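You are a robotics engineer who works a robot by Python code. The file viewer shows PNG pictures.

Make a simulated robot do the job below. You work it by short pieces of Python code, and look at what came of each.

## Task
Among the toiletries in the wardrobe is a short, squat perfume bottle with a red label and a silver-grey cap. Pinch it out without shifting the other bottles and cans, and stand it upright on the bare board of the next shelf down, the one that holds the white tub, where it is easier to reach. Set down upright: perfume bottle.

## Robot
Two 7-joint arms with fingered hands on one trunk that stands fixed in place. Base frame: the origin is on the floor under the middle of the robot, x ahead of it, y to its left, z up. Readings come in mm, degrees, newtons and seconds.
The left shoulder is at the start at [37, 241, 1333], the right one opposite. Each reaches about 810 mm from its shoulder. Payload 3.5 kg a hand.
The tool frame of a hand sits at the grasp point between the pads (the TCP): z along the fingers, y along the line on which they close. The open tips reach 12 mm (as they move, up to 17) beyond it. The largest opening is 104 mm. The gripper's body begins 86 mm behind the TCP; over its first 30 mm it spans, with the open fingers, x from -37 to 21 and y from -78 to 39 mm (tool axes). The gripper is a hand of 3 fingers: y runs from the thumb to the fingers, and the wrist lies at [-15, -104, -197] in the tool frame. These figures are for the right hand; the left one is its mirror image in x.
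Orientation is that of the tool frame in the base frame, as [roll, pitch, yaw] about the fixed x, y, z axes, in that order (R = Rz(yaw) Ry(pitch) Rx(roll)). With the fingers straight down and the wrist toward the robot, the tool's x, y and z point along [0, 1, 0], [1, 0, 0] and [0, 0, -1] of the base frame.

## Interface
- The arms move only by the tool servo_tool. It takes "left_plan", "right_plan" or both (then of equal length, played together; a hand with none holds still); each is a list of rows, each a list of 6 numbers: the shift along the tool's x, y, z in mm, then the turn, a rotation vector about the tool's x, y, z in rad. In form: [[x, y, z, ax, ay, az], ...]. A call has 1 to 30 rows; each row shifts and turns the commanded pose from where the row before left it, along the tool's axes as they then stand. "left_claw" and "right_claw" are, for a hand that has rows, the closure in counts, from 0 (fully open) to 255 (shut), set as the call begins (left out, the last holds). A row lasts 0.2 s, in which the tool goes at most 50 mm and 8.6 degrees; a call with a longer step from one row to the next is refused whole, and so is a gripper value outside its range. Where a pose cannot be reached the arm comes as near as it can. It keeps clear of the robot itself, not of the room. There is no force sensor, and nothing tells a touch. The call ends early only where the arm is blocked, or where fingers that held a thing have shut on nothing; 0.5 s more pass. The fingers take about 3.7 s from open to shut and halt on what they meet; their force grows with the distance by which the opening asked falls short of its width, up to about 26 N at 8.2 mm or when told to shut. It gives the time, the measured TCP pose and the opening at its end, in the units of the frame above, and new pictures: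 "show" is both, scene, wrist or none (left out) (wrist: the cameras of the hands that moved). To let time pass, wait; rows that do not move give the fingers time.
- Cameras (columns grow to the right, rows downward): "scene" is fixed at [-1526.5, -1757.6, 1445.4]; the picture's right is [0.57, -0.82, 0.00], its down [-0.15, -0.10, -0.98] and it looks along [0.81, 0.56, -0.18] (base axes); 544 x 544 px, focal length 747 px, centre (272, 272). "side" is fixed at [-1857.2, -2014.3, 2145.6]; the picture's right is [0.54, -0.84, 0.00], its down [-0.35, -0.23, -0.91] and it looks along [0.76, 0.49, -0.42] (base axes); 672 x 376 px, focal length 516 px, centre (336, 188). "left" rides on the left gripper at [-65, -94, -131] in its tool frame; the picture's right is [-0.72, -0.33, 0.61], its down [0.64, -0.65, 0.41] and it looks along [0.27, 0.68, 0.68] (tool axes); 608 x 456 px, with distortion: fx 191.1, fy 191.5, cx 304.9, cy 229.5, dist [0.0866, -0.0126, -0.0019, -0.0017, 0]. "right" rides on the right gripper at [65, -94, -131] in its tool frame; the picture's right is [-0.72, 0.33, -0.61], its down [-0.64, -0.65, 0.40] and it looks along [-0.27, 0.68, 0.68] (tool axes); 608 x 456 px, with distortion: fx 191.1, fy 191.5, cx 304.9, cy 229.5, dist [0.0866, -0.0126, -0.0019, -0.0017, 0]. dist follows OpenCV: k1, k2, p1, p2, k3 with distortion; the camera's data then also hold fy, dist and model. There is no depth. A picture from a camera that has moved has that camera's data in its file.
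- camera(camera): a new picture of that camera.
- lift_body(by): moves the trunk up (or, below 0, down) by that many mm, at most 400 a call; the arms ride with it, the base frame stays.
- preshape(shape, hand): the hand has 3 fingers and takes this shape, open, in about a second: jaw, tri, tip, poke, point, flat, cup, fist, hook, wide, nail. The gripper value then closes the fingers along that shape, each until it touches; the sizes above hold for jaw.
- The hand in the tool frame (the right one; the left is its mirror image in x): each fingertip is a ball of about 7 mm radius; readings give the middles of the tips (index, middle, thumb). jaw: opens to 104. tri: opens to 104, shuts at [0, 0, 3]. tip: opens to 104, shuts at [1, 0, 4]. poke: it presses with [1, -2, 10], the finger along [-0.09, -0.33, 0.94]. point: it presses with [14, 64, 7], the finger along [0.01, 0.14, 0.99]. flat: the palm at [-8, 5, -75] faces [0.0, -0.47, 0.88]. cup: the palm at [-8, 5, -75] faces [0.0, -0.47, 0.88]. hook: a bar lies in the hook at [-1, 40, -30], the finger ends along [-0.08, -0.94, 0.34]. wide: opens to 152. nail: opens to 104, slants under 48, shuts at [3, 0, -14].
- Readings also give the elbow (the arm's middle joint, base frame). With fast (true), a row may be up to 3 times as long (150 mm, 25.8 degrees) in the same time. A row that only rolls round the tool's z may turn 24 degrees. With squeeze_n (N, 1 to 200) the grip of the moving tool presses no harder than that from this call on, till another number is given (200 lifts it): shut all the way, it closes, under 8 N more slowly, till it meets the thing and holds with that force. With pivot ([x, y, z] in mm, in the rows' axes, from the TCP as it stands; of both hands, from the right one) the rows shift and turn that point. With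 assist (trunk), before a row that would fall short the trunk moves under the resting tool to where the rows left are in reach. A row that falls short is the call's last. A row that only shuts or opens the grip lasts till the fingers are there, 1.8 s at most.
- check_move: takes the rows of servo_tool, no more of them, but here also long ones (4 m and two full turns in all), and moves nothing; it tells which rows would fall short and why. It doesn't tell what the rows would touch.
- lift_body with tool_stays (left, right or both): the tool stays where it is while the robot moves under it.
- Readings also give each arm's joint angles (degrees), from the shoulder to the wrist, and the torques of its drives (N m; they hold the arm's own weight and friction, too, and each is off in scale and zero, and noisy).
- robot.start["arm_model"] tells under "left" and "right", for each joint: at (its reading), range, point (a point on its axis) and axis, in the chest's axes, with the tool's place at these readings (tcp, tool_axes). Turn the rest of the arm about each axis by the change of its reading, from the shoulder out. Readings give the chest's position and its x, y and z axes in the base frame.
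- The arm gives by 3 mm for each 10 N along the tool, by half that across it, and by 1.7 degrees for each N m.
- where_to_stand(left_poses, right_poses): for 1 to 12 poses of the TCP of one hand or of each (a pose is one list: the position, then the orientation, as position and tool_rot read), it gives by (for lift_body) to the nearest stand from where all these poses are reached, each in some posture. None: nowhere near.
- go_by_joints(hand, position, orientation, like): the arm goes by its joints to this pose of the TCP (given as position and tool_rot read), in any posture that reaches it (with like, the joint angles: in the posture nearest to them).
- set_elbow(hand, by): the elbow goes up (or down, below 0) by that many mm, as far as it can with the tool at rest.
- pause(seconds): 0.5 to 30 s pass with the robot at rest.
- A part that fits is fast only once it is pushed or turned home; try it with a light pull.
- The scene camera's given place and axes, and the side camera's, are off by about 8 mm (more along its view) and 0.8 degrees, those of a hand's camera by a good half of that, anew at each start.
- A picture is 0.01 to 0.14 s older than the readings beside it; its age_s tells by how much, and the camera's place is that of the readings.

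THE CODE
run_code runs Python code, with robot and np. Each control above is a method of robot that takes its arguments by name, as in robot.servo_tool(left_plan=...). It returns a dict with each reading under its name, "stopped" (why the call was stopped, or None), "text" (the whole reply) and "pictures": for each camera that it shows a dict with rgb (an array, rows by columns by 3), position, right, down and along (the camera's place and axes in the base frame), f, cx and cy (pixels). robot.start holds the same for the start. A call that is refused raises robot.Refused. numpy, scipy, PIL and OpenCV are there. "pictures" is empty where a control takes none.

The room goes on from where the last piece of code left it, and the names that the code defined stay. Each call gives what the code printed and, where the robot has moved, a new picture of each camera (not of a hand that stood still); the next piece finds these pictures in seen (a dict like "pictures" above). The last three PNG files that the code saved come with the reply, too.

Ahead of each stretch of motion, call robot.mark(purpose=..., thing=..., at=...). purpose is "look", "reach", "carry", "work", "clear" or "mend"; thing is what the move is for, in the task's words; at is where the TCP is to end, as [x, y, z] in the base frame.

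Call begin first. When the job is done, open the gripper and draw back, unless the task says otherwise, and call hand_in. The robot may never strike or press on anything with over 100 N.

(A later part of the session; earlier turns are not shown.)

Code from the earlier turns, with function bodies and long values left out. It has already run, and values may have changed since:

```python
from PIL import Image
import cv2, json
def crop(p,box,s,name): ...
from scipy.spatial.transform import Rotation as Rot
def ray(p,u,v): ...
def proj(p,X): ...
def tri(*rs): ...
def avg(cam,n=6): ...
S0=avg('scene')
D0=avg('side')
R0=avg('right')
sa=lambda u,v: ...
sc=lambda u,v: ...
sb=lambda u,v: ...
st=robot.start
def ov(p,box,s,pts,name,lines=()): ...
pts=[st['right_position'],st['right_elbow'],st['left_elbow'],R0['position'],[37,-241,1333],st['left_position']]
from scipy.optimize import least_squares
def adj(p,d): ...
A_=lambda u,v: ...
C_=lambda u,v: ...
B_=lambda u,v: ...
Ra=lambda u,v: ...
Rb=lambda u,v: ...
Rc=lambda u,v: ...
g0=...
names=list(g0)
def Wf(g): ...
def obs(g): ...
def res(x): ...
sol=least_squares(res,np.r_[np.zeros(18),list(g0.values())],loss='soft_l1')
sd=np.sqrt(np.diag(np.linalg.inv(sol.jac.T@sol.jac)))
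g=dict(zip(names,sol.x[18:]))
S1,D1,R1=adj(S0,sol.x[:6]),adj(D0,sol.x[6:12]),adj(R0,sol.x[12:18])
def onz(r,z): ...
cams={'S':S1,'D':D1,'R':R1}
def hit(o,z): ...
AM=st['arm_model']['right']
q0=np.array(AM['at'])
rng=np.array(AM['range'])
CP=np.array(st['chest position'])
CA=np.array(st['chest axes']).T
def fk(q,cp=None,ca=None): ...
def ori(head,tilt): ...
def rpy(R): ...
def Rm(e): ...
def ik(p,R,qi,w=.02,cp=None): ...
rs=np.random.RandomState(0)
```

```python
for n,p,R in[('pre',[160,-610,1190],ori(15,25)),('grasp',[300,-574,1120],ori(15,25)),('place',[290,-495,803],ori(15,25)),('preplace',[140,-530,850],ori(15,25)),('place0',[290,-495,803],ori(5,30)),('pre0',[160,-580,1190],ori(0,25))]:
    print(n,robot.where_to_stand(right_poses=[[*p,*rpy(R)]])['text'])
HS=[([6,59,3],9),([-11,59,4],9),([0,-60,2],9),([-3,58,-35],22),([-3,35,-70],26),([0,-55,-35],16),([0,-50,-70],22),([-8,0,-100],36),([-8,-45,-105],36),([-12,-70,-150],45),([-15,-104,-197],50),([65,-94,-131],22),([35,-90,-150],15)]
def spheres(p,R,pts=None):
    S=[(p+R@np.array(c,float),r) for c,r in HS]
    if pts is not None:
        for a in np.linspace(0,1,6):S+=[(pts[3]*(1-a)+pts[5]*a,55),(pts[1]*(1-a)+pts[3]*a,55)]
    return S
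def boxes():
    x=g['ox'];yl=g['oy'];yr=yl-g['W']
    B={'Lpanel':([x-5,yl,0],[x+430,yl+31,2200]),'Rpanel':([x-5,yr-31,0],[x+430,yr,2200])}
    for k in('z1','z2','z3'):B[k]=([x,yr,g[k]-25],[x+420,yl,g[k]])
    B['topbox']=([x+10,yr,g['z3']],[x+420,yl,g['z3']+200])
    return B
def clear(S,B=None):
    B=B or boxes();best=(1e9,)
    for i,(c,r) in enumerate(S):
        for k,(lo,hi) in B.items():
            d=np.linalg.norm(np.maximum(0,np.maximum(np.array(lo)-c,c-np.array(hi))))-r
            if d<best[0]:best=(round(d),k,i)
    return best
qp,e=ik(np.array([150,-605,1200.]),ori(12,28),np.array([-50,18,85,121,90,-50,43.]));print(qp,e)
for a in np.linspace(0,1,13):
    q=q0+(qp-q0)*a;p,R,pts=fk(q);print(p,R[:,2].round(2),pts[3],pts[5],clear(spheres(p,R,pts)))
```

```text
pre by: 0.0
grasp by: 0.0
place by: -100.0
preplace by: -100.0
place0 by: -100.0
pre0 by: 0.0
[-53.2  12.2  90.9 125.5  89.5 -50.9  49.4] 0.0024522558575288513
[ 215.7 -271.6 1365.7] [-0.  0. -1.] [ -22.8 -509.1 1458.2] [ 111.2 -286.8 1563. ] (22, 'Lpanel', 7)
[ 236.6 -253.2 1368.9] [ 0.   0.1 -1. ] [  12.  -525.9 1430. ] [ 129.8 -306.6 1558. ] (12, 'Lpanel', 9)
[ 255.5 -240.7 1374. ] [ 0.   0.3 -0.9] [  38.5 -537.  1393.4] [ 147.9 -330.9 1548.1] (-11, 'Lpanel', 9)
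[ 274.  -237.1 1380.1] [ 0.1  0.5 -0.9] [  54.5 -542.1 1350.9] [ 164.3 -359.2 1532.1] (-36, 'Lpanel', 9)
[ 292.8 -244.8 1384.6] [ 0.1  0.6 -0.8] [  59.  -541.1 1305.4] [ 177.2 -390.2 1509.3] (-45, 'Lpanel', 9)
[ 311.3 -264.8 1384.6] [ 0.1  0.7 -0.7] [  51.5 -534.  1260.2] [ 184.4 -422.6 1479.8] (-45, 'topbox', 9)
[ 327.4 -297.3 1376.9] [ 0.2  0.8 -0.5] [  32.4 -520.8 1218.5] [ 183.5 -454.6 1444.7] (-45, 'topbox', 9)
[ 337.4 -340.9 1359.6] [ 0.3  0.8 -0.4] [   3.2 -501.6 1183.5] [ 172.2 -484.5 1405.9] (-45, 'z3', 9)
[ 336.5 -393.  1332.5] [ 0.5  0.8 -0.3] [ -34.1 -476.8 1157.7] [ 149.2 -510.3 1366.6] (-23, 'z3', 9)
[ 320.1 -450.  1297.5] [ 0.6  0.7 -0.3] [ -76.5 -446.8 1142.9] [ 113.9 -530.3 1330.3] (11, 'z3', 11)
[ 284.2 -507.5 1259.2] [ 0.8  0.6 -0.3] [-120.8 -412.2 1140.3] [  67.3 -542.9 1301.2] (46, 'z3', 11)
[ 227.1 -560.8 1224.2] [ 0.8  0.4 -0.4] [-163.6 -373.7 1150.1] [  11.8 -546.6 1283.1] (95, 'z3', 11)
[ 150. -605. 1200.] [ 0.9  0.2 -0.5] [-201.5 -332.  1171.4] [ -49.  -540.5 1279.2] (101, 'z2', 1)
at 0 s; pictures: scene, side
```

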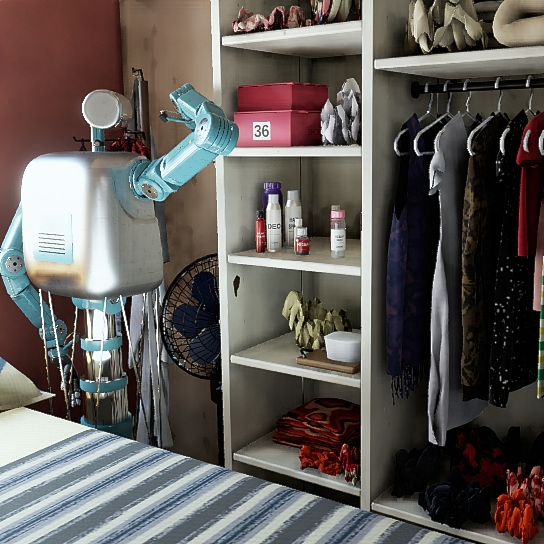

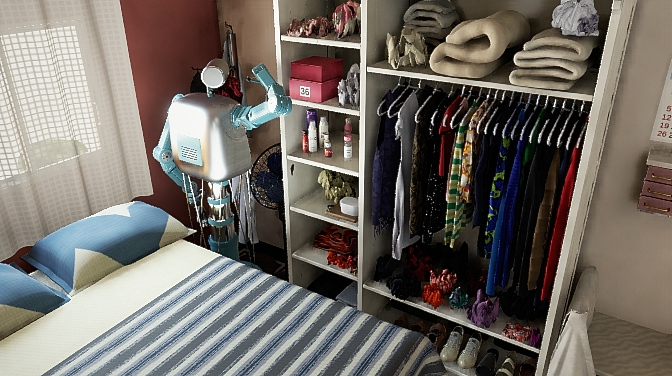

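```python
def ony(r,y): o,d=r;return o+d*(y-o[1])/d[1]
print('chest front',ony(ray(S1,163,267),-150),ony(ray(S1,155,205),-150),'top',ony(ray(S1,100,152),0))
HC=np.array([c for c,r in HS],float);HR=np.array([r for c,r in HS],float)
def sdbox(C,lo,hi):
    d=np.maximum(np.array(lo)-C,C-np.array(hi));return np.linalg.norm(np.maximum(d,0),axis=1)+np.minimum(d.max(1),0)
def sdseg(C,a,b):
    t=np.clip((C-a)@(b-a)/((b-a)@(b-a)),0,1);return np.linalg.norm(C-a-t[:,None]*(b-a),axis=1)
def dists(q):
    p,R,pts=fk(q);C=p+HC@R.T
    fa=np.linspace(pts[3],pts[5],4)
    W=sdbox(np.r_[C,fa],[200,-2000,0],[700,-337,2200])-np.r_[HR,[55]*4]
    se=np.r_[sdbox(C,[-140,-175,1000],[120,175,1410])-HR,sdseg(C,pts[0],pts[1])-HR-55,sdseg(C,pts[1],pts[3])-HR-50,np.linalg.norm(C-[20,0,1540],axis=1)-HR-90]
    return W,se
print([d.min() for d in dists(q0)])
PRE=np.array([135,-605,1205.]);RPRE=ori(12,28)
qp,e=ik(PRE,RPRE,np.array([-45,18,85,121,90,-50,43.]));print(qp,e)
from scipy.special import comb
def bez(Pc,ts):
    n=len(Pc)-1;return np.array([[comb(n,i)*t**i*(1-t)**(n-i) for i in range(n+1)] for t in ts])@Pc
ts=np.linspace(0,1,17)
def f(x):
    Q=bez(np.vstack([q0,x.reshape(-1,7),qp]),ts);r=[(np.diff(Q,axis=0)*[1,1,.8,1,.5,.6,.4]).ravel()]
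    r.append(np.diff([fk(q)[0] for q in Q],axis=0).ravel()*.15)
    for t,q in zip(ts[1:-1],Q[1:-1]):
        W,se=dists(q);r+=[np.maximum(0,min(45,22+t*150)-W),np.maximum(0,30-se),3*np.maximum(0,q-(rng[:,1]-[6,6,6,3,6,6,6])),3*np.maximum(0,rng[:,0]+6-q)]
    return np.concatenate(r)
x0=np.linspace(q0,qp,5)[1:-1]+np.array([[10,-10,30,0,0,0,0],[10,-20,40,0,0,0,0],[0,-10,25,0,0,0,0]])
s=least_squares(f,x0.ravel(),max_nfev=40);print(s.cost)
PC=np.vstack([q0,s.x.reshape(-1,7),qp])
for q in bez(PC,ts):
    p,R,pts=fk(q);print(q,p,rpy(R),pts[3],[round(d.min()) for d in dists(q)])
```

```text
chest front [ 151.6 -150.  1037.2] [ 128.8 -150.  1234.1] top [  55.9    0.  1396.9]
[np.float64(21.379999999999995), np.float64(61.74742705016459)]
[-51.9  11.1  94.1 124.7  92.  -54.3  46.8] 0.001879660103027812
1315.0133910270304
[ 38.9 114.3  29.7 141.6 126.8 -87.1  57.3] [ 215.7 -271.6 1365.7] [-180.   -0.   90.] [ -22.8 -509.1 1458.2] [21, 62]
[ 35.6 107.4  39.7 141.  130.9 -89.8  48.1] [ 197.6 -260.5 1374.5] [178.2   2.  104. ] [  -2.  -522.5 1435. ] [35, 50]
[ 32.   99.5  49.9 139.6 135.1 -91.9  40.5] [ 180.  -254.1 1386.5] [174.4   1.6 116.3] [  19.1 -533.9 1404.2] [42, 39]
[ 27.9  91.   59.9 137.5 139.1 -93.3  34.5] [ 162.9 -254.2 1400.2] [168.1  -0.2 126.6] [  38.1 -541.3 1366.1] [44, 32]
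[ 23.4  82.1  69.6 135.  142.6 -94.1  29.8] [ 146.8 -262.4 1413.4] [159.4  -2.7 134.8] [  52.6 -542.6 1322.1] [45, 30]
[ 18.6  72.9  78.8 132.3 145.3 -94.2  26.3] [ 132.6 -278.5 1424.1] [148.9  -5.8 140.5] [  60.1 -536.7 1274.7] [52, 32]
[ 13.4  63.7  87.1 129.4 147.2 -93.7  24. ] [ 121.1 -301.5 1430.8] [137.4  -9.5 144. ] [  59.2 -523.3 1227. ] [49, 39]
[  7.9  54.8  94.6 126.8 147.9 -92.5  22.7] [ 112.5 -329.3 1432.5] [125.7 -14.5 145.4] [  49.2 -503.  1182.5] [46, 49]
[  2.2  46.2 100.9 124.3 147.4 -90.6  22.4] [ 106.8 -360.5 1429.1] [114.6 -21.1 145. ] [  30.5 -477.4 1144.4] [44, 63]
[ -3.9  38.2 105.9 122.3 145.5 -88.1  23. ] [ 104.  -393.7 1420.8] [104.5 -29.4 143.5] [   4.7 -448.5 1115.2] [46, 80]
[-10.1  31.  109.5 120.7 142.2 -85.   24.3] [ 103.7 -428.5 1407.3] [ 96.1 -39.3 140.9] [ -26.  -418.7 1096.3] [46, 100]
[-16.6  24.7 111.5 119.7 137.4 -81.3  26.5] [ 105.7 -464.4 1388.3] [ 89.9 -50.3 136.9] [ -59.3 -390.2 1088.1] [44, 124]
[-23.3  19.4 111.8 119.3 131.1 -76.9  29.3] [ 109.3 -500.5 1362.9] [ 87.9 -61.8 129.6] [ -92.9 -365.3 1089.7] [44, 150]
[-30.2  15.2 110.3 119.6 123.4 -72.   32.8] [ 113.7 -535.3 1331. ] [ 96.7 -72.6 112.5] [-125.  -345.4 1099.9] [45, 166]
[-37.3  12.4 106.9 120.6 114.2 -66.6  36.9] [ 118.8 -566.5 1293.1] [135.3 -78.   66.4] [-154.2 -331.8 1117.1] [47, 165]
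[-44.5  11.  101.5 122.3 103.7 -60.7  41.6] [ 125.2 -591.1 1250.6] [171.8 -72.3  24.1] [-179.6 -325.3 1139.7] [45, 162]
[-51.9  11.1  94.1 124.7  92.  -54.3  46.8] [ 135. -605. 1205.] [180. -62.  12.] [-200.3 -326.3 1166.5] [38, 157]
at 0 s; pictures: none, as the robot has not moved
```

```python
def rows_from(poses,p,R):
    out=[]
    for p2,R2 in poses:
        out.append([*(R.T@(p2-p)),*Rot.from_matrix(R.T@R2).as_rotvec()]);p,R=p2,R2
    return [[float(v) for v in r] for r in out]
def resample(poses,mm=42,deg=8.0):
    c=[0]
    for (a,A),(b,B) in zip(poses,poses[1:]):c.append(c[-1]+max(np.linalg.norm(b-a)/mm,np.degrees(Rot.from_matrix(A.T@B).magnitude())/deg,1e-9))
    n=int(np.ceil(c[-1]));from scipy.spatial.transform import Slerp
    sl=Slerp(c,Rot.from_matrix([R for p,R in poses]));Ps=np.array([p for p,R in poses])
    return [(np.array([np.interp(u,c,Ps[:,k]) for k in range(3)]),sl(min(u,c[-1])).as_matrix()) for u in np.linspace(0,c[-1],n+1)[1:]]
def f2(x):
    Q=bez(np.vstack([q0,x.reshape(-1,7),qp]),ts);Rs=[fk(q)[1] for q in Q]
    return np.r_[f(x),np.degrees([Rot.from_matrix(A.T@B).as_rotvec() for A,B in zip(Rs,Rs[1:])]).ravel()*1.5]
s2=least_squares(f2,s.x,max_nfev=30);PC2=np.vstack([q0,s2.x.reshape(-1,7),qp])
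for q in bez(PC2,ts):
    p,R,pts=fk(q);print(q,p,rpy(R),pts[3],[round(d.min()) for d in dists(q)])
p_,R_=np.array(st['right_position']),Rm(st['right_tool_rot'])
for pc in(PC,PC2):
    poses=resample([fk(q)[:2] for q in bez(pc,np.linspace(0,1,100))]);rows=rows_from(poses,p_,R_);print(len(rows))
    r=robot.check_move(right_plan=rows[:30]);print({k:v for k,v in r.items() if k!='pictures'})
```

```text
[ 38.9 114.3  29.7 141.6 126.8 -87.1  57.3] [ 215.7 -271.6 1365.7] [-180.   -0.   90.] [ -22.8 -509.1 1458.2] [21, 62]
[ 35.6 109.6  44.2 139.6 131.4 -91.5  65.3] [ 194.  -252.  1394.4] [175.7  -6.4  90. ] [  -9.9 -517.6 1444.5] [31, 48]
[ 31.2 105.   59.3 138.  135.3 -95.7  72.2] [ 168.3 -242.3 1416.5] [171.5 -12.3  91. ] [   2.4 -525.1 1429.1] [44, 38]
[ 25.8 100.2  74.3 136.6 138.3 -99.6  77.6] [ 143.2 -242.7 1431.6] [167.  -18.   92.8] [  13.6 -532.1 1409.7] [52, 33]
[  19.8   94.9   88.4  135.5  140.2 -103.1   81.3] [ 122.4 -252.1 1440.5] [162.3 -23.5  95. ] [  22.8 -538.2 1384.9] [51, 30]
[  13.3   89.   101.3  134.5  141.1 -106.    82.9] [ 107.4 -268.4 1444.2] [157.1 -29.1  97.2] [  28.2 -542.2 1354.2] [45, 29]
[   6.8   82.4  112.3  133.6  140.9 -108.2   82.6] [  98.3 -289.3 1443.5] [151.9 -34.6  98.8] [  28.  -542.6 1318.3] [43, 29]
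[   0.2   75.   121.3  132.8  139.5 -109.6   80.4] [  94.1 -313.3 1439. ] [146.9 -40.   99.3] [  20.6 -537.8 1279. ] [42, 30]
[  -6.3   66.9  127.9  132.   137.1 -109.9   76.4] [  93.4 -339.4 1431.2] [142.9 -45.1  98.1] [   5.2 -526.5 1239.2] [44, 35]
[ -12.5   58.3  131.9  131.3  133.5 -109.1   71. ] [  95.1 -367.6 1420.2] [140.6 -49.9  94.6] [ -17.6 -507.9 1202.2] [45, 43]
[ -18.5   49.3  133.4  130.5  129.1 -106.9   64.7] [  98.4 -398.3 1405.2] [140.8 -54.2  88.2] [ -46.2 -482.4 1171.3] [45, 57]
[ -24.3   40.3  132.2  129.7  123.8 -103.1   57.9] [ 102.5 -431.9 1385. ] [144.2 -57.8  78.6] [ -77.6 -451.4 1148.8] [45, 78]
[-29.8  31.6 128.5 128.9 117.8 -97.7  51.5] [ 106.9 -468.1 1358.3] [150.6 -60.2  66. ] [-109.1 -417.5 1135.8] [44, 107]
[-35.2  23.8 122.5 128.  111.4 -90.3  46.2] [ 111.1 -505.8 1324.1] [159.1 -61.3  51.3] [-138.  -384.  1132.3] [44, 142]
[-40.6  17.3 114.5 127.  104.8 -80.7  42.9] [ 115.7 -542.6 1283.9] [167.7 -61.2  36.6] [-163.  -354.9 1137.1] [45, 153]
[-46.1  12.9 104.8 125.9  98.2 -68.8  42.7] [ 122.3 -576.3 1241.8] [174.7 -60.8  23.4] [-183.7 -334.3 1148.8] [45, 155]
[-51.9  11.1  94.1 124.7  92.  -54.3  46.8] [ 135. -605. 1205.] [180. -62.  12.] [-200.3 -326.3 1166.5] [38, 157]
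27
{'stopped': None, 'text': 'every row is in reach\nright fingertips at the last pose, as now bent (base frame): [[152.0, -660.0, 1210.0], [145.0, -662.0, 1194.0], [124.0, -546.0, 1205.0]]', 'every row is in reach': '', 'right fingertips at the last pose, as now bent (base frame)': [[152.0, -660.0, 1210.0], [145.0, -662.0, 1194.0], [124.0, -546.0, 1205.0]]}
17
{'stopped': None, 'text': 'every row is in reach\nright fingertips at the last pose, as now bent (base frame): [[152.0, -660.0, 1210.0], [145.0, -662.0, 1194.0], [124.0, -546.0, 1205.0]]', 'every row is in reach': '', 'right fingertips at the last pose, as now bent (base frame)': [[152.0, -660.0, 1210.0], [145.0, -662.0, 1194.0], [124.0, -546.0, 1205.0]]}
at 0 s; pictures: scene, side
```

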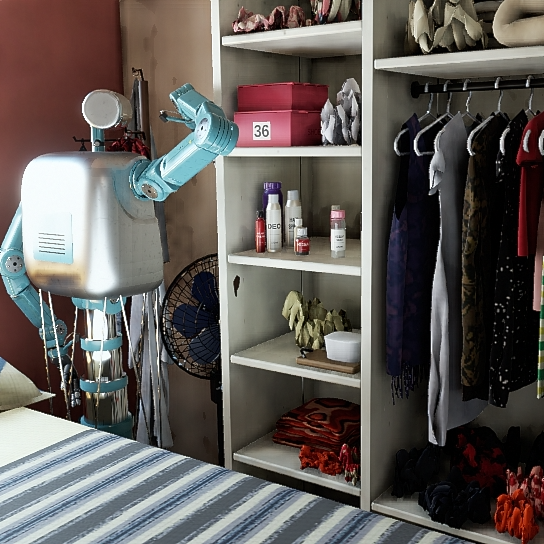

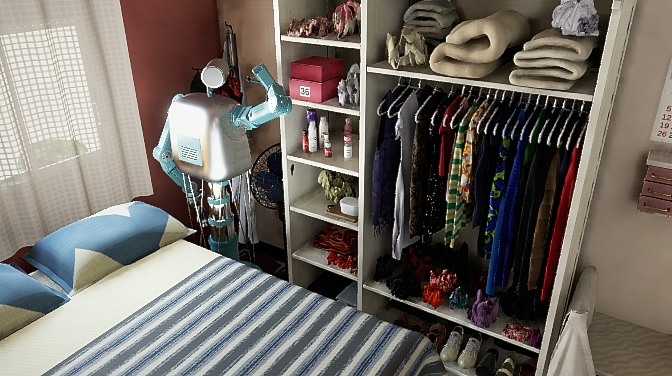

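```python
RG=ori(12,28)
rest=[(np.array(p,float),RG) for p in([300,-574,1120],[295,-575,1140],[140,-600,1150],[130,-530,880],[290,-495,830],[290,-495,803])]
r=robot.check_move(right_plan=rows_from(poses+rest,p_,R_));print(r['text'])
for p,R in rest:
    q,e=ik(p,R,qp);print(p,q,clear(spheres(p,R,fk(q)[2])))
# what the hand camera would see
def handcam(p,R):
    c=dict(R0);Rs=Rm(st['right_tool_rot']);c['position']=p+R@Rs.T@(R0['position']-st['right_position'])
    for k in('right','down','along'):c[k]=R@Rs.T@R0[k]
    return c
for p,R in poses[-5:]+rest[:1]:
    c=handcam(p,R);print(p,c['position'],proj(c,np.array([[300,-574,1088],[300,-574,1168.]])).ravel())
```

```text
every row is in reach
right fingertips at the last pose, as now bent (base frame): [[307.0, -550.0, 807.0], [300.0, -553.0, 792.0], [279.0, -437.0, 802.0]]
[ 300. -574. 1120.] [-24.   14.1  64.1 127.9  48.6 -55.   60.9] (11, 'z2', 1)
[ 295. -575. 1140.] [-26.2  16.6  66.1 129.8  49.8 -56.7  64.5] (31, 'z2', 1)
[ 140. -600. 1150.] [-47.1   6.6  86.6 123.1  88.9 -51.5  39.1] (65, 'z2', 1)
[ 130. -530.  880.] [-21.9 -12.3  79.   90.7  96.2 -53.4 -20.5] (108, 'z1', 1)
[ 290. -495.  830.] [-32.7  16.6  17.8  84.9  55.8  12.5  47.8] (32, 'Lpanel', 11)
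[ 290. -495.  803.] [-29.4  18.6  13.5  76.3  49.9  18.   55.6] (12, 'z1', 1)
[ 111.  -504.3 1325.5] [ -23.9 -457.8 1425.1] [315.1 298.8 305.  272.6]
[ 114.2 -531.6 1296.6] [ -12.1 -476.8 1403.1] [295.3 295.  282.5 268.4]
[ 118.  -557.1 1266.2] [   0.6 -495.3 1378.8] [275.4 294.1 258.9 266.6]
[ 123.9 -581.5 1235.1] [  14.7 -513.3 1352.3] [255.4 297.6 233.2 268.7]
[ 135. -605. 1205.] [  31.7 -531.3 1324.1] [237.5 308.7 206.3 278.4]
[ 300. -574. 1120.] [ 196.7 -500.3 1239.1] [312.5 288.5 278.  225.9]
at 0 s; pictures: scene, side
```

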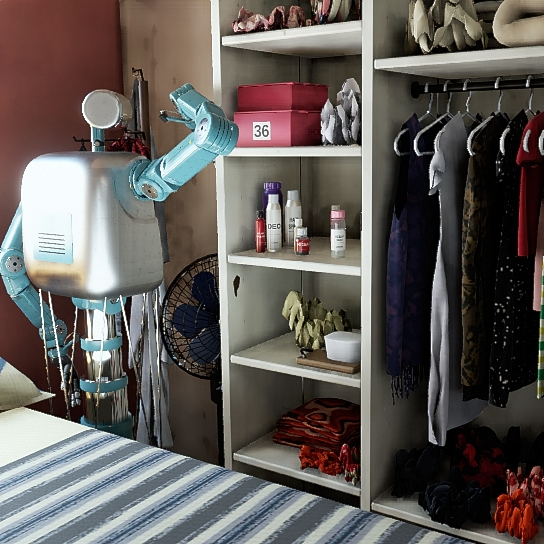

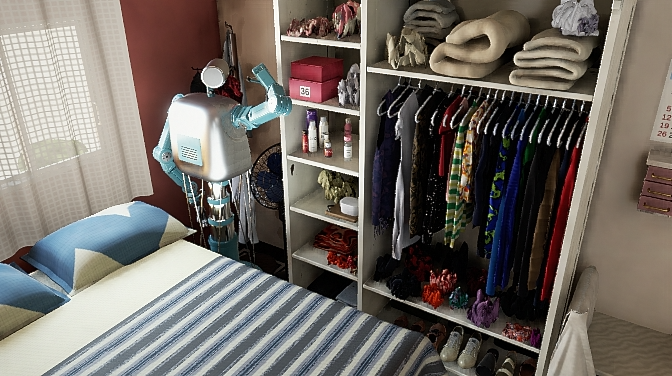

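```python
last=st
def cur():return np.array(last['right_position'],float),Rm(last['right_tool_rot'])
def rep(r):
    print({k:r[k] for k in r if k.startswith('right_') or k in('stopped','time_s','chest position','chest axes')})
rows=rows_from(poses,p_,R_)
robot.mark(purpose='reach',thing='perfume bottle',at=PRE.tolist())
last=robot.servo_tool(right_plan=rows,right_claw=75,show='wrist');rep(last)
V1=avg('right');L1=last;Sx1=avg('scene');Dx1=avg('side')
crop(V1,(0,0,608,456),2,'a.png')
```

```text
{'stopped': None, 'time_s': 4.3, 'right_position': [134.2, -603.0, 1205.8], 'right_tool_rot': [179.9, -61.9, 12.2], 'right_grip_width': 74.8, 'right_shape': 'jaw', 'right_fingertips': [[6.0, 44.1, 3.7], [-10.5, 43.5, 4.3], [-0.3, -44.9, 3.3]], 'right_joint angles': [-21.6, 16.1, 105.5, 125.1, 78.4, -86.4, 44.1], 'right_joint torques': [-3.32, 8.62, 3.35, 2.18, 0.49, 0.7, 0.01], 'right_elbow': [-89.8, -352.8, 1077.8], 'chest position': [17.9, 0.5, 1333.5], 'chest axes': [[0.9988, 0.0, -0.0481], [0.0, 1.0, -0.0001], [0.0481, 0.0001, 0.9988]]}
at 4 s; pictures: scene, right, side, a.png
```

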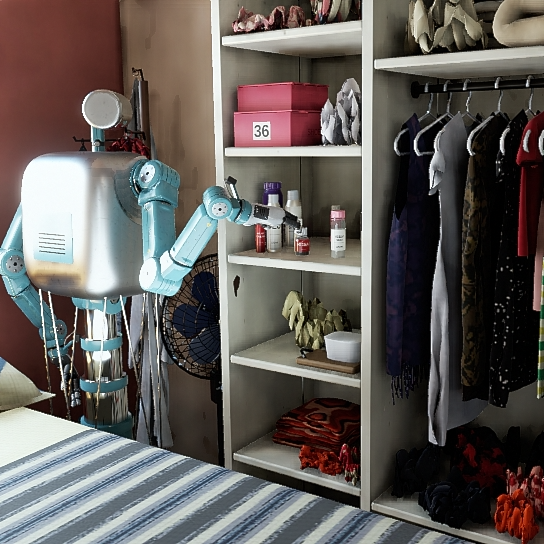

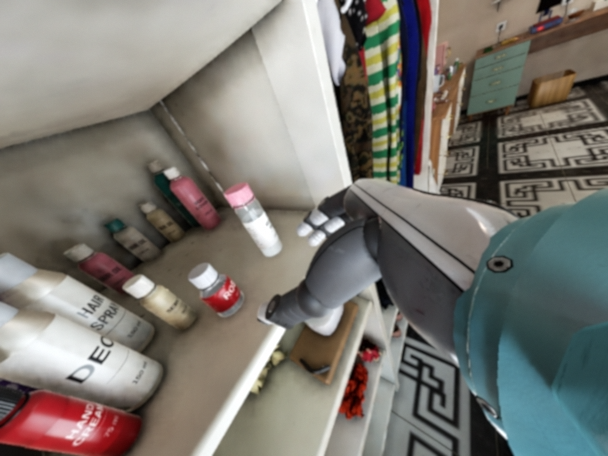

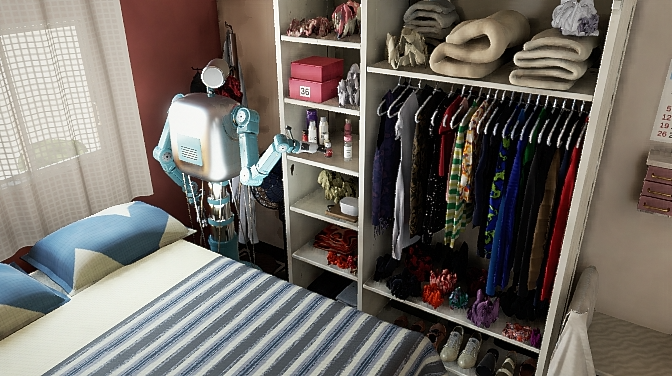

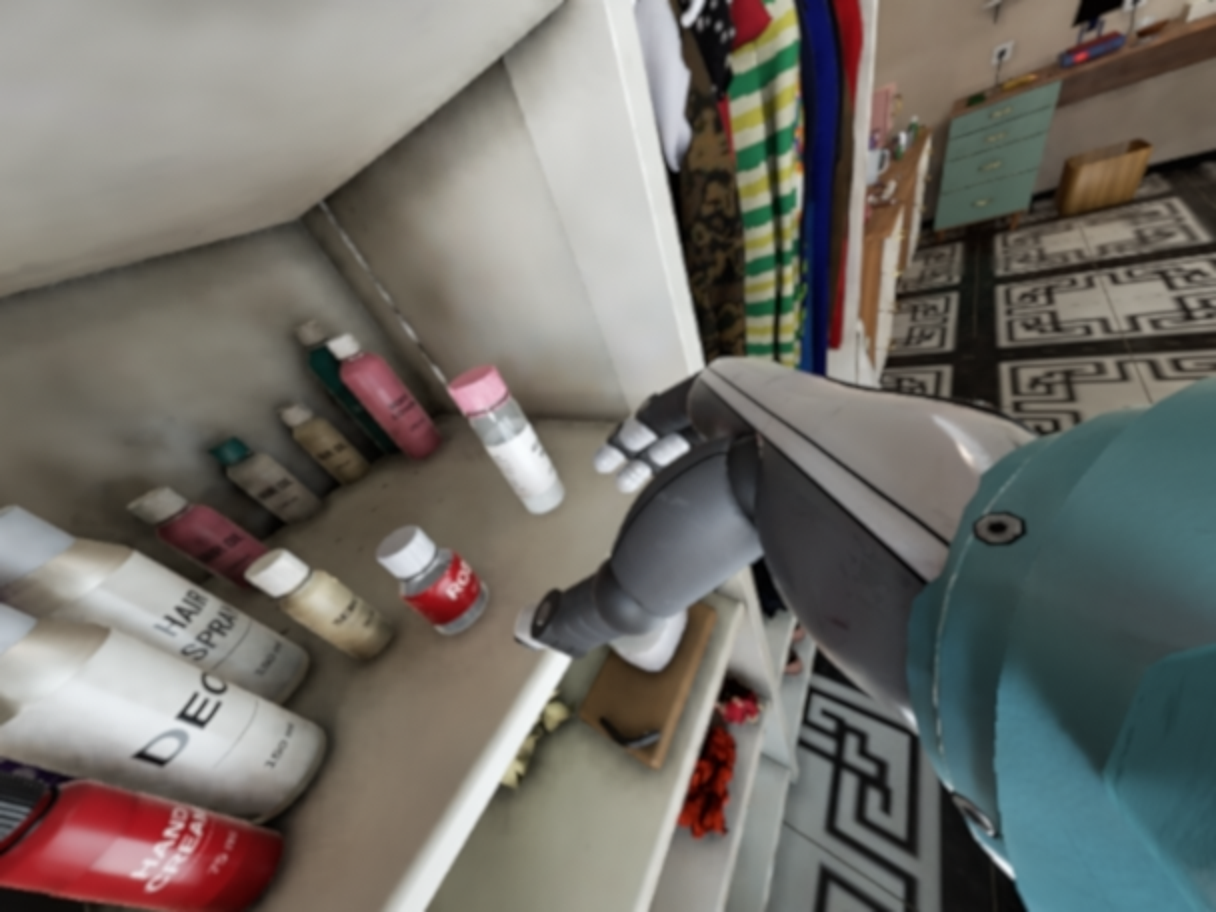

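```python
crop(V1,(170,240,290,340),9,'a.png')
crop(V1,(180,300,400,456),5,'b.png')
crop(Sx1,(215,165,325,265),10,'c.png')
print(V1['position'])
```

```text
[  32.7 -530.4 1323. ]
at 4 s; pictures: a.png, b.png, c.png
```

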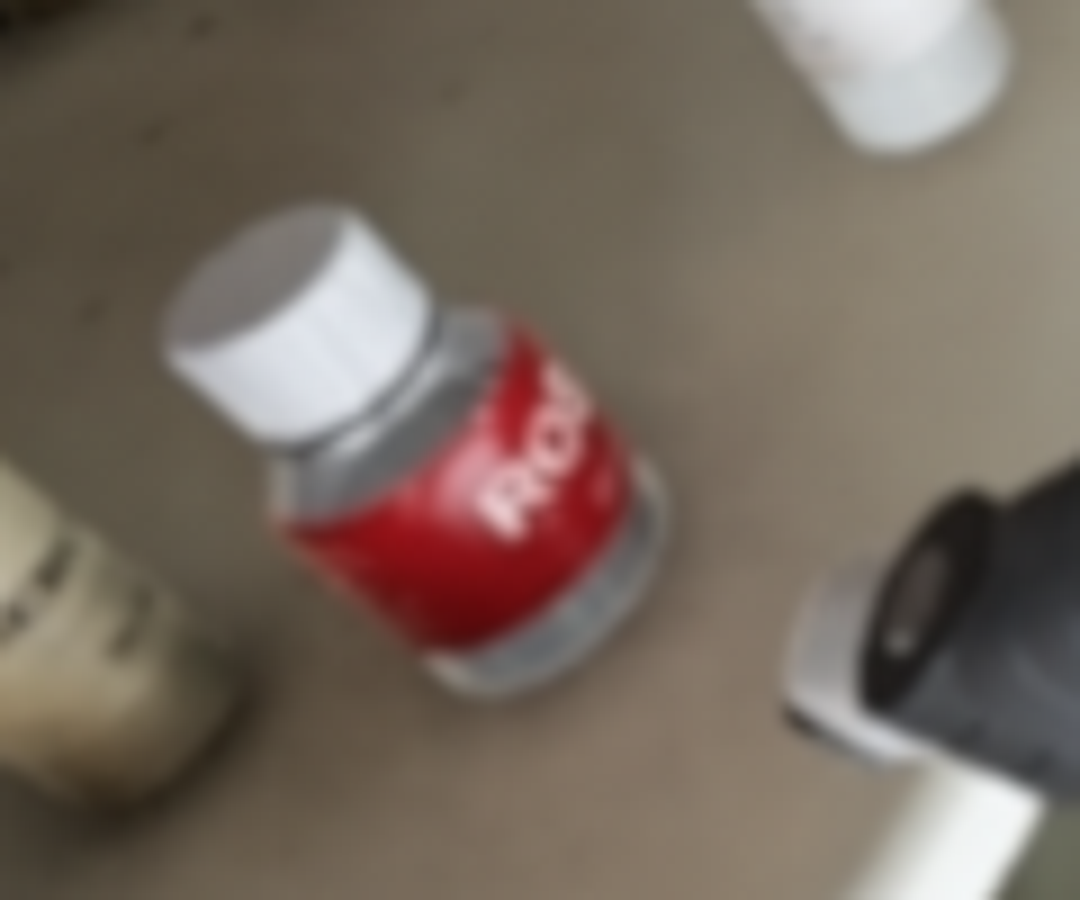

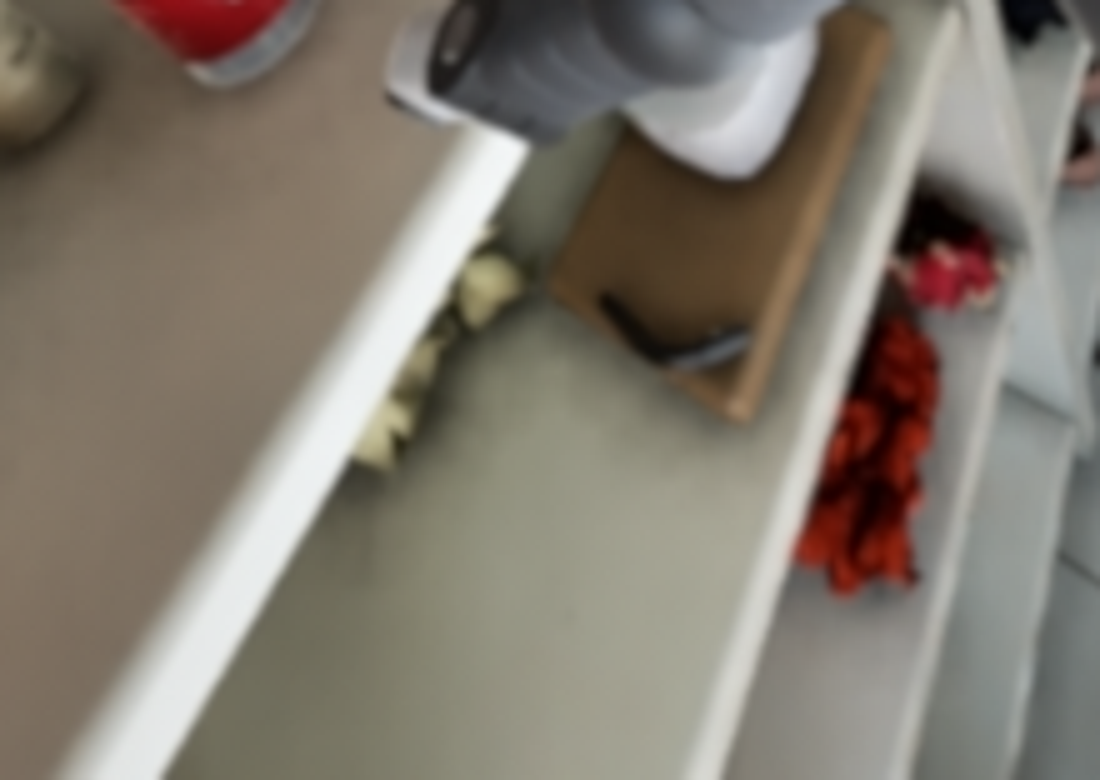

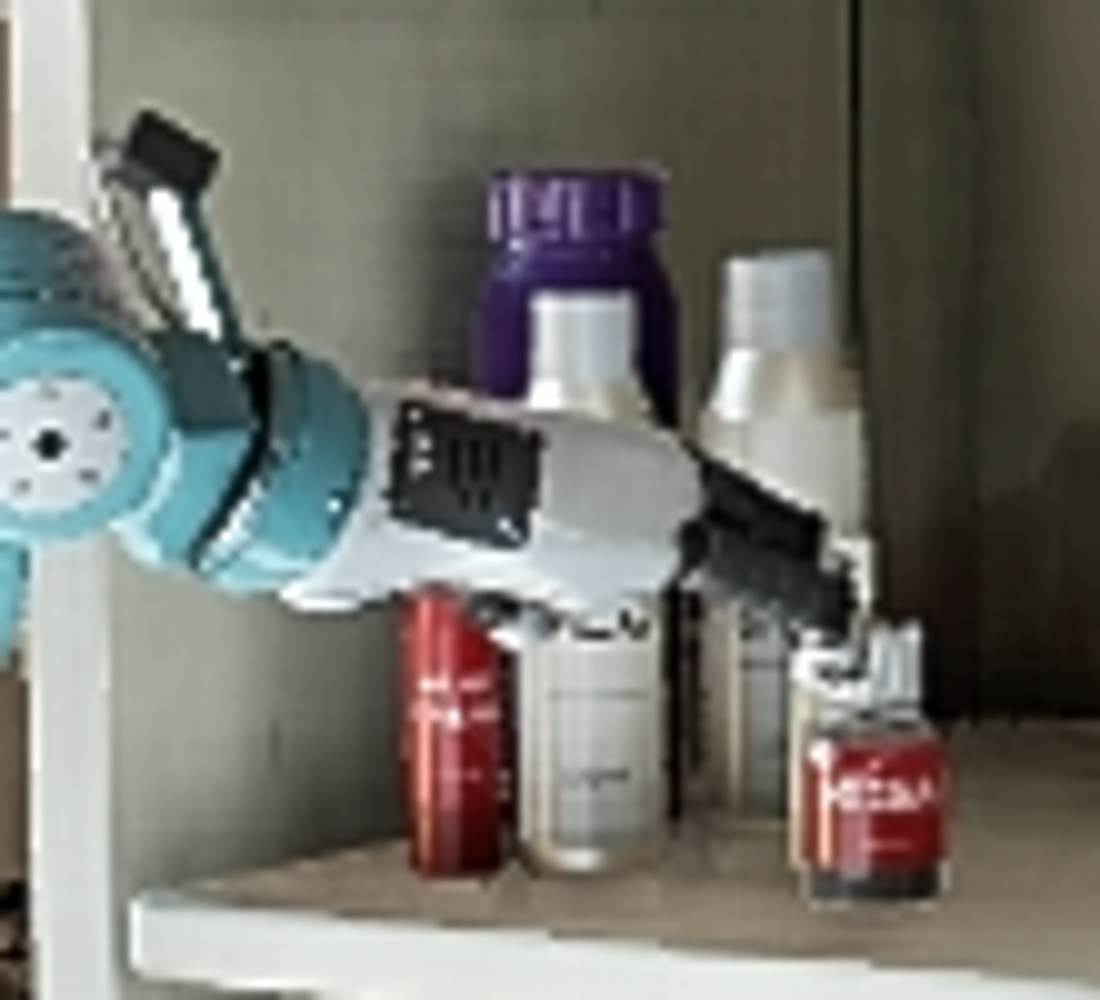

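```python
p,R=cur();tips=[p+R@np.array(t) for t in last['right_fingertips']]
ov(V1,(210,170,360,340),6,tips,'a.png')
ov(adj(Dx1,sol.x[6:12]),(270,110,360,170),12,tips+[V1['position']],'b.png')
ov(adj(Sx1,sol.x[:6]),(215,165,325,265),10,tips+[V1['position']],'c.png')
```

```text
at 4 s; pictures: a.png, b.png, c.png
```

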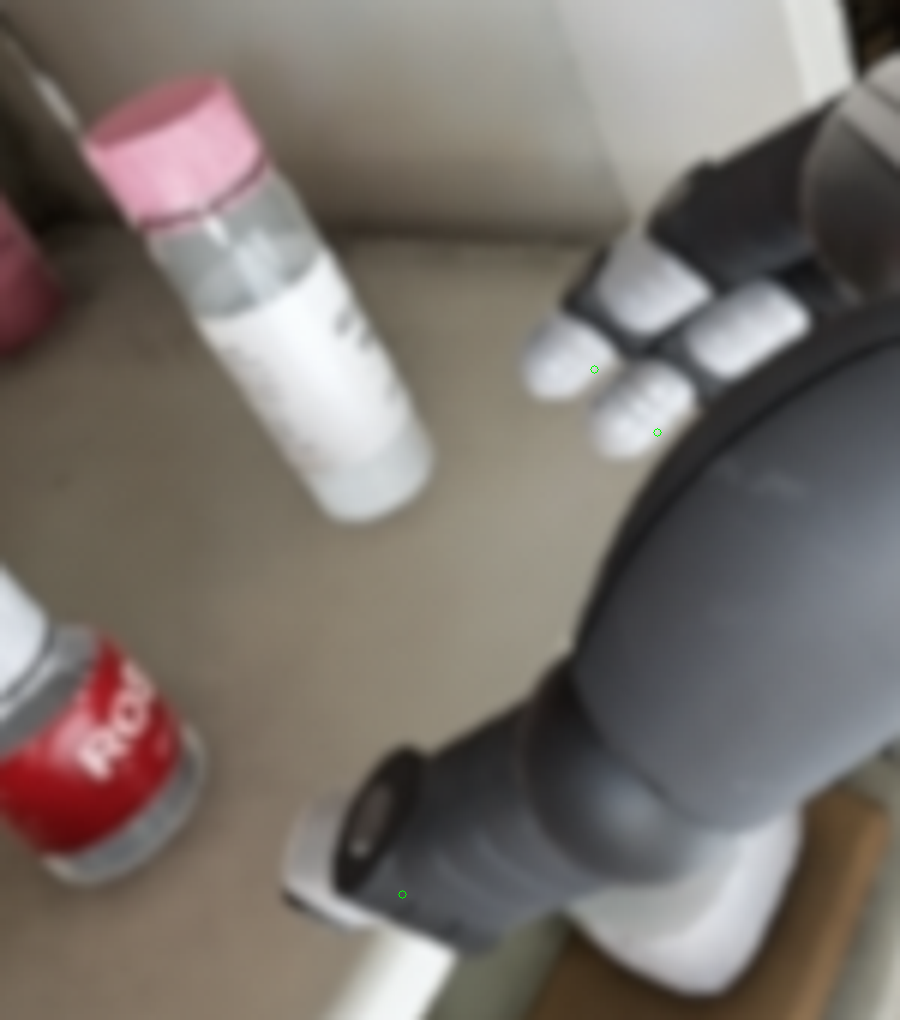

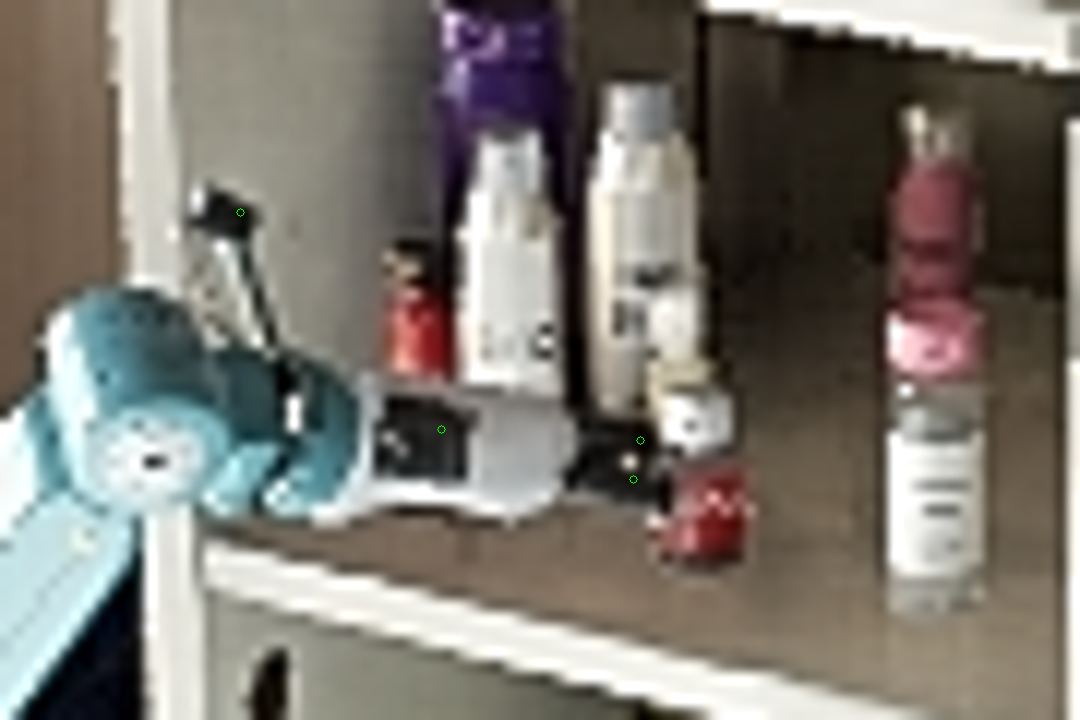

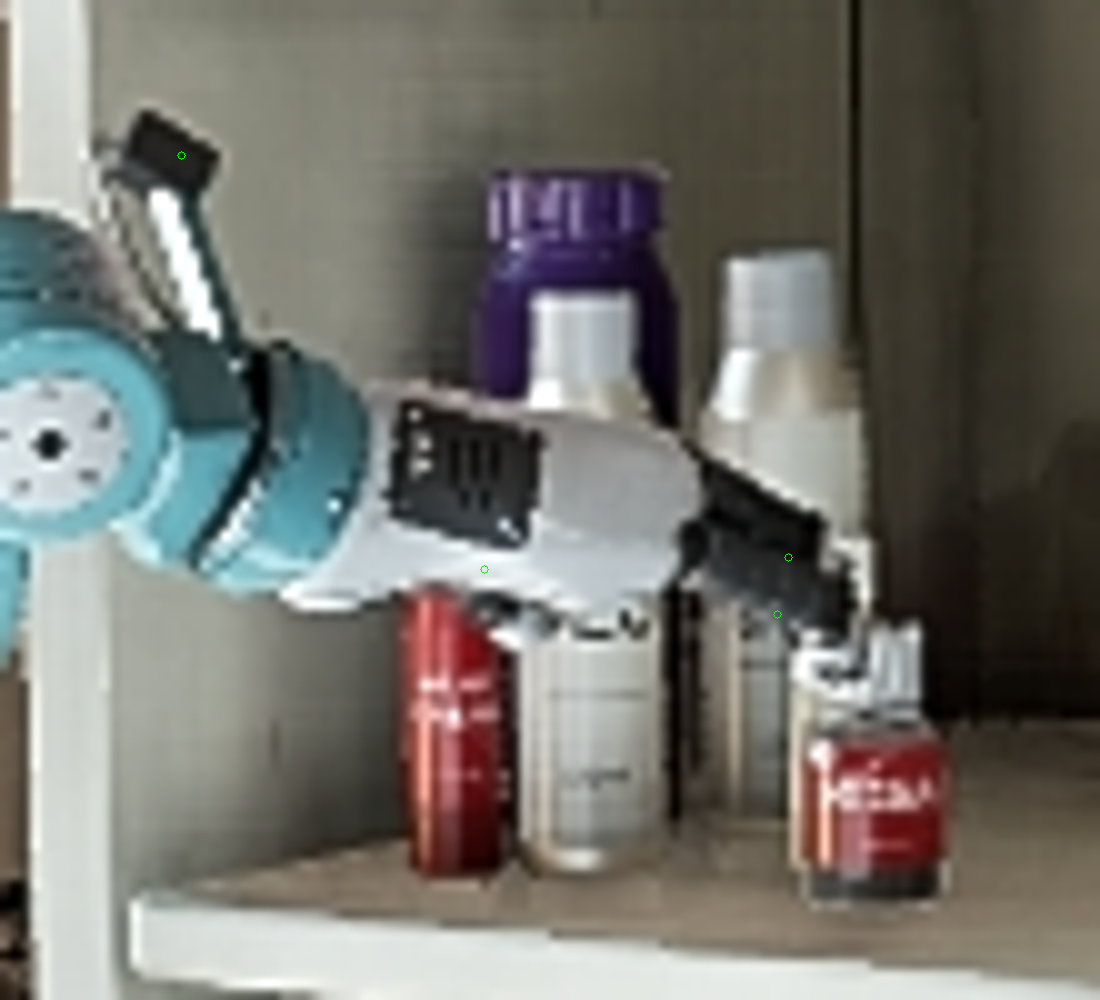

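```python
def adjh(p,d):
    M=np.array([p['right'],p['down'],p['along']]).T
    return adj(p,np.r_[M@d[:3],M@d[3:]])
def mk(c,x0,y0,s):return lambda u,v:(c,x0+u/s,y0+v/s)
Va=mk('V1',170,240,9);Vb=mk('V1',180,300,5);Vt=mk('V1',210,170,6);V2x=mk('V1',0,0,2);Sh=mk('S',215,165,10);Dh=mk('D',270,110,12)
HV={'R':R0,'V1':V1}
def tipsof(L):return [np.array(L['right_position'])+Rm(L['right_tool_rot'])@np.array(t) for t in L['right_fingertips']]
g1=dict(g,kb=18,bx=236,by=-592,bh=18,j6=35);names1=list(g1)
extra=[]
def obs1(g,cams):
    pts,lines=obs(g);pts=[(X,os,1) for X,os in pts[:8]+pts[9:]]
    w=Wf(g);W=g['W'];z1,z2,z3,t,pf,tp,Dp=[g[k] for k in('z1','z2','z3','t','pf','tp','Dp')]
    fe=lambda z:(w(0,0,z),w(0,-W,z)); ve=lambda a,b:(w(a,b,0),w(a,b,2000))
    T=tipsof(L1)
    body=lambda c:cams[c]['position']-g['kb']*cams[c]['along']
    pts+=[(np.array([g['px'],g['py'],z2+g['ph']]),[Va(258,278)],.6),(np.array([g['px'],g['py'],z2]),[Va(548,582)],1),
      (np.array([g['kx'],g['ky'],z2+g['kh']]),[Vt(155,113)],.6),(np.array([g['kx'],g['ky'],z2]),[Vt(377,475)],1),
      (np.array([g['bx'],g['by'],z1+g['bh']]),[Vb(735,412),C_(520,588),B_(405,965),Rc(718,308)],1),(np.array([g['bx'],g['by'],z1]),[C_(520,622),B_(405,995)],1),
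      (T[0],[Vt(557,358)],1),(T[1],[Vt(628,420),Sh(835,655)],1.2),(T[2],[Vt(335,870),Sh(535,618)],2),
      (body('R'),[('S',490/3,60+170/3),('D',140+545/5,40+198/5)],1.3),(body('V1'),[Sh(168,155),Dh(225,212)],1.3)]
    lines+=[(fe(z2),[Vb(468,135),Vb(75,772)]),(fe(z2-t),[Vb(530,150),Vb(165,778)]),(fe(z1),[Vb(945,20),Vb(692,770)]),(fe(z1-t),[Vb(725,775),Vb(915,180)]),
      ((w(0,-W,z2),w(Dp,-W,z2)),[Vt(400,238),Vt(600,243)]),(ve(-pf,-W),[V2x(606,5),V2x(690,370)]),(ve(-pf,-W-tp),[V2x(633,5),V2x(705,365)]),
      ((w(0,-W,z3-t),w(Dp,-W,z3-t)),[V2x(560,5),V2x(330,195)])]
    for e in extra:
        a,b=e(g,w,fe,ve);pts+=a;lines+=b
    return pts,lines
def getcams(x):
    cams={'S':adj(S0,x[:6]),'D':adj(D0,x[6:12])};cams.update({k:adjh(v,x[12:18]) for k,v in HV.items()});return cams
def res1(x):
    g=dict(zip(names1,x[18:]));cams=getcams(x)
    r=list(x[:18]/np.array([8,8,8,.6,.6,.6]*2+[4,4,5,.35,.35,.35]))+[(g['j6']-35)/10,(g['kb']-15)/10]
    pts,lines=obs1(g,cams)
    for X,os,sg in pts:
        for c,u,v in os: r+=list((proj(cams[c],X)[0]-[u,v])/(.7 if c in'SD' else 1.1)/sg)
    for (A,B),os in lines:
        for c,u,v in os:
            o,d=ray(cams[c],u,v);n=np.cross(A-o,B-o);n/=np.linalg.norm(n);r.append(n@d*cams[c]['f']/.7)
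    return np.array(r)
def solve(x0):
    global sol1,g,cams
    sol1=least_squares(res1,x0,loss='soft_l1');sd=np.sqrt(np.diag(np.linalg.inv(sol1.jac.T@sol1.jac)))
    g=dict(zip(names1,sol1.x[18:]));cams=getcams(sol1.x);print(sol1.x[:18].round(2).tolist(),sol1.cost);print({k:(round(float(v),1),round(float(s),1)) for (k,v),s in zip(g.items(),sd[18:])});print(sol1.fun.round(1))
solve(np.r_[sol.x[:12],np.zeros(6),list(g1.values())])
for n,a,b in[('red',A_(304,672),V2x(235,870)),('deo',A_(386,668),V2x(280,765)),('cream',A_(533,668),V2x(368,635))]:print(n,hit(a,g['z2']),hit(b,g['z2']))
print('cream top',tri(ray(cams['S'],*A_(532,474)[1:]),ray(cams['V1'],*V2x(263,564)[1:])))
print('cloth',hit(Vb(385,470),g['z1']),hit(Vb(490,320),g['z1']),'book',hit(Vb(553,290),g['z1']))
```

```text
[-27.35, 7.94, 2.55, 0.85, 0.49, 0.34, -0.07, 1.82, -3.97, 0.09, 0.7, 0.03, 4.45, 2.5, -2.54, 0.07, 0.47, -0.29] 42.068255219760125
{'ox': (196.3, 1.6), 'oy': (-363.4, 2.0), 'psi': (-0.3, 0.2), 'W': (456.9, 2.3), 'z1': (787.2, 3.0), 'z2': (1103.2, 2.0), 'z3': (1419.4, 2.1), 't': (25.3, 1.1), 'pf': (7.5, 1.0), 'tp': (30.8, 1.2), 'Dp': (406.6, 5.4), 'px': (286.3, 2.3), 'py': (-572.4, 1.5), 'ph': (80.4, 1.4), 'kx': (295.6, 2.2), 'ky': (-688.2, 1.9), 'kh': (134.7, 1.3), 'kb': (16.9, 2.8), 'bx': (221.6, 2.3), 'by': (-589.7, 1.9), 'bh': (19.3, 2.4), 'j6': (35.0, 10.0)}
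[-3.4  1.   0.3  1.4  0.8  0.6 -0.   0.2 -0.5  0.1  1.2  0.1  1.1  0.6 -0.5  0.2  1.3 -0.8  0.   0.2 -0.3 -1.4  0.3 -1.2 -0.1 -0.9 -0.1 -0.7  2.3  0.3  0.7  0.1  0.3
  0.1  0.6 -0.7  0.4 -0.1  0.2  0.4  0.3  1.   0.3 -0.1  0.2  0.1 -0.2 -0.1  0.4  0.5 -0.1  1.  -1.2 -0.1 -3.3 -0.2 -0.3  0.7  1.4  0.  -0.1  0.   0.8  0.9 -0.1  0.2
  0.1 -0.3 -0.2  0.6  0.2 -0.1  0.2  0.6 -0.1 -0.3  0.4 -0.2 -0.7 -0.  -2.3  0.5  1.6 -0.4 -0.9 -0.3  0.8 -0.2 -0.   0.1 -1.4  2.3 -0.6  1.1  0.6  1.9 -0.5  1.5  0.9
  0.6  1.6  2.5 -0.3 -0.6 -0.6 -0.5  0.3 -0.  -0.4 -0.3  0.1 -2.7  0.5  0.3 -0.  -0.6  0.  -1.8 -3.3  1.8  0.1  0.5  0.6 -1.1  0.1 -0.7 -0.4  2.3 -0.   0.   0.6 -0.1
 -0.1  0.4  0.1 -0.  -0.1 -0.6  0.3  0.1 -0.2 -0.8 -1.6  0.1  0.7 -0.9 -0.4  0.1  0.5  0.2  0.3  0.2 -0.3]
red [ 270. -432. 1103.] [ 293. -422. 1103.]
deo [ 301. -461. 1103.] [ 326. -453. 1103.]
cream [ 337. -527. 1103.] [ 357. -526. 1103.]
cream top (array([ 342.4, -524.3, 1202.5]), [1.3, 1.3])
cloth [ 376. -496.  787.] [ 364. -566.  787.] book [ 339. -592.  787.]
at 4 s; pictures: none, as the robot has not moved
```

```python
cmd=poses[-1]
def go(way,mm=40,deg=7,**kw):
    global cmd,last
    ps=resample([cmd]+[(np.array(p,float),R) for p,R in way],mm,deg)
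    last=robot.servo_tool(right_plan=rows_from(ps,*cmd),**kw);cmd=ps[-1];rep(last)
robot.mark(purpose='reach',thing='perfume bottle',at=[218,-587,1165])
go([([218,-587,1165],RG)],mm=25)
V2=avg('right');L2=last;Sx2=avg('scene');Dx2=avg('side')
crop(V2,(180,180,350,340),6,'a.png');crop(V2,(0,0,608,456),2,'b.png');crop(Sx2,(225,175,335,275),10,'c.png')
```

```text
{'stopped': None, 'time_s': 5.7, 'right_position': [218.4, -585.5, 1166.1], 'right_tool_rot': [179.8, -62.1, 12.1], 'right_grip_width': 74.8, 'right_shape': 'jaw', 'right_fingertips': [[6.0, 44.1, 3.7], [-10.5, 43.5, 4.3], [-0.3, -44.9, 3.3]], 'right_joint angles': [-13.0, 11.0, 88.5, 130.8, 62.9, -79.5, 46.2], 'right_joint torques': [-1.53, 8.52, 2.75, 2.54, 0.68, 0.6, -0.02], 'right_elbow': [-41.1, -329.6, 1051.5], 'chest position': [17.9, 0.4, 1333.4], 'chest axes': [[0.9988, 0.0, -0.0481], [0.0, 1.0, 0.0], [0.0481, 0.0, 0.9988]]}
at 6 s; pictures: scene, right, side, a.png, b.png, c.png
```

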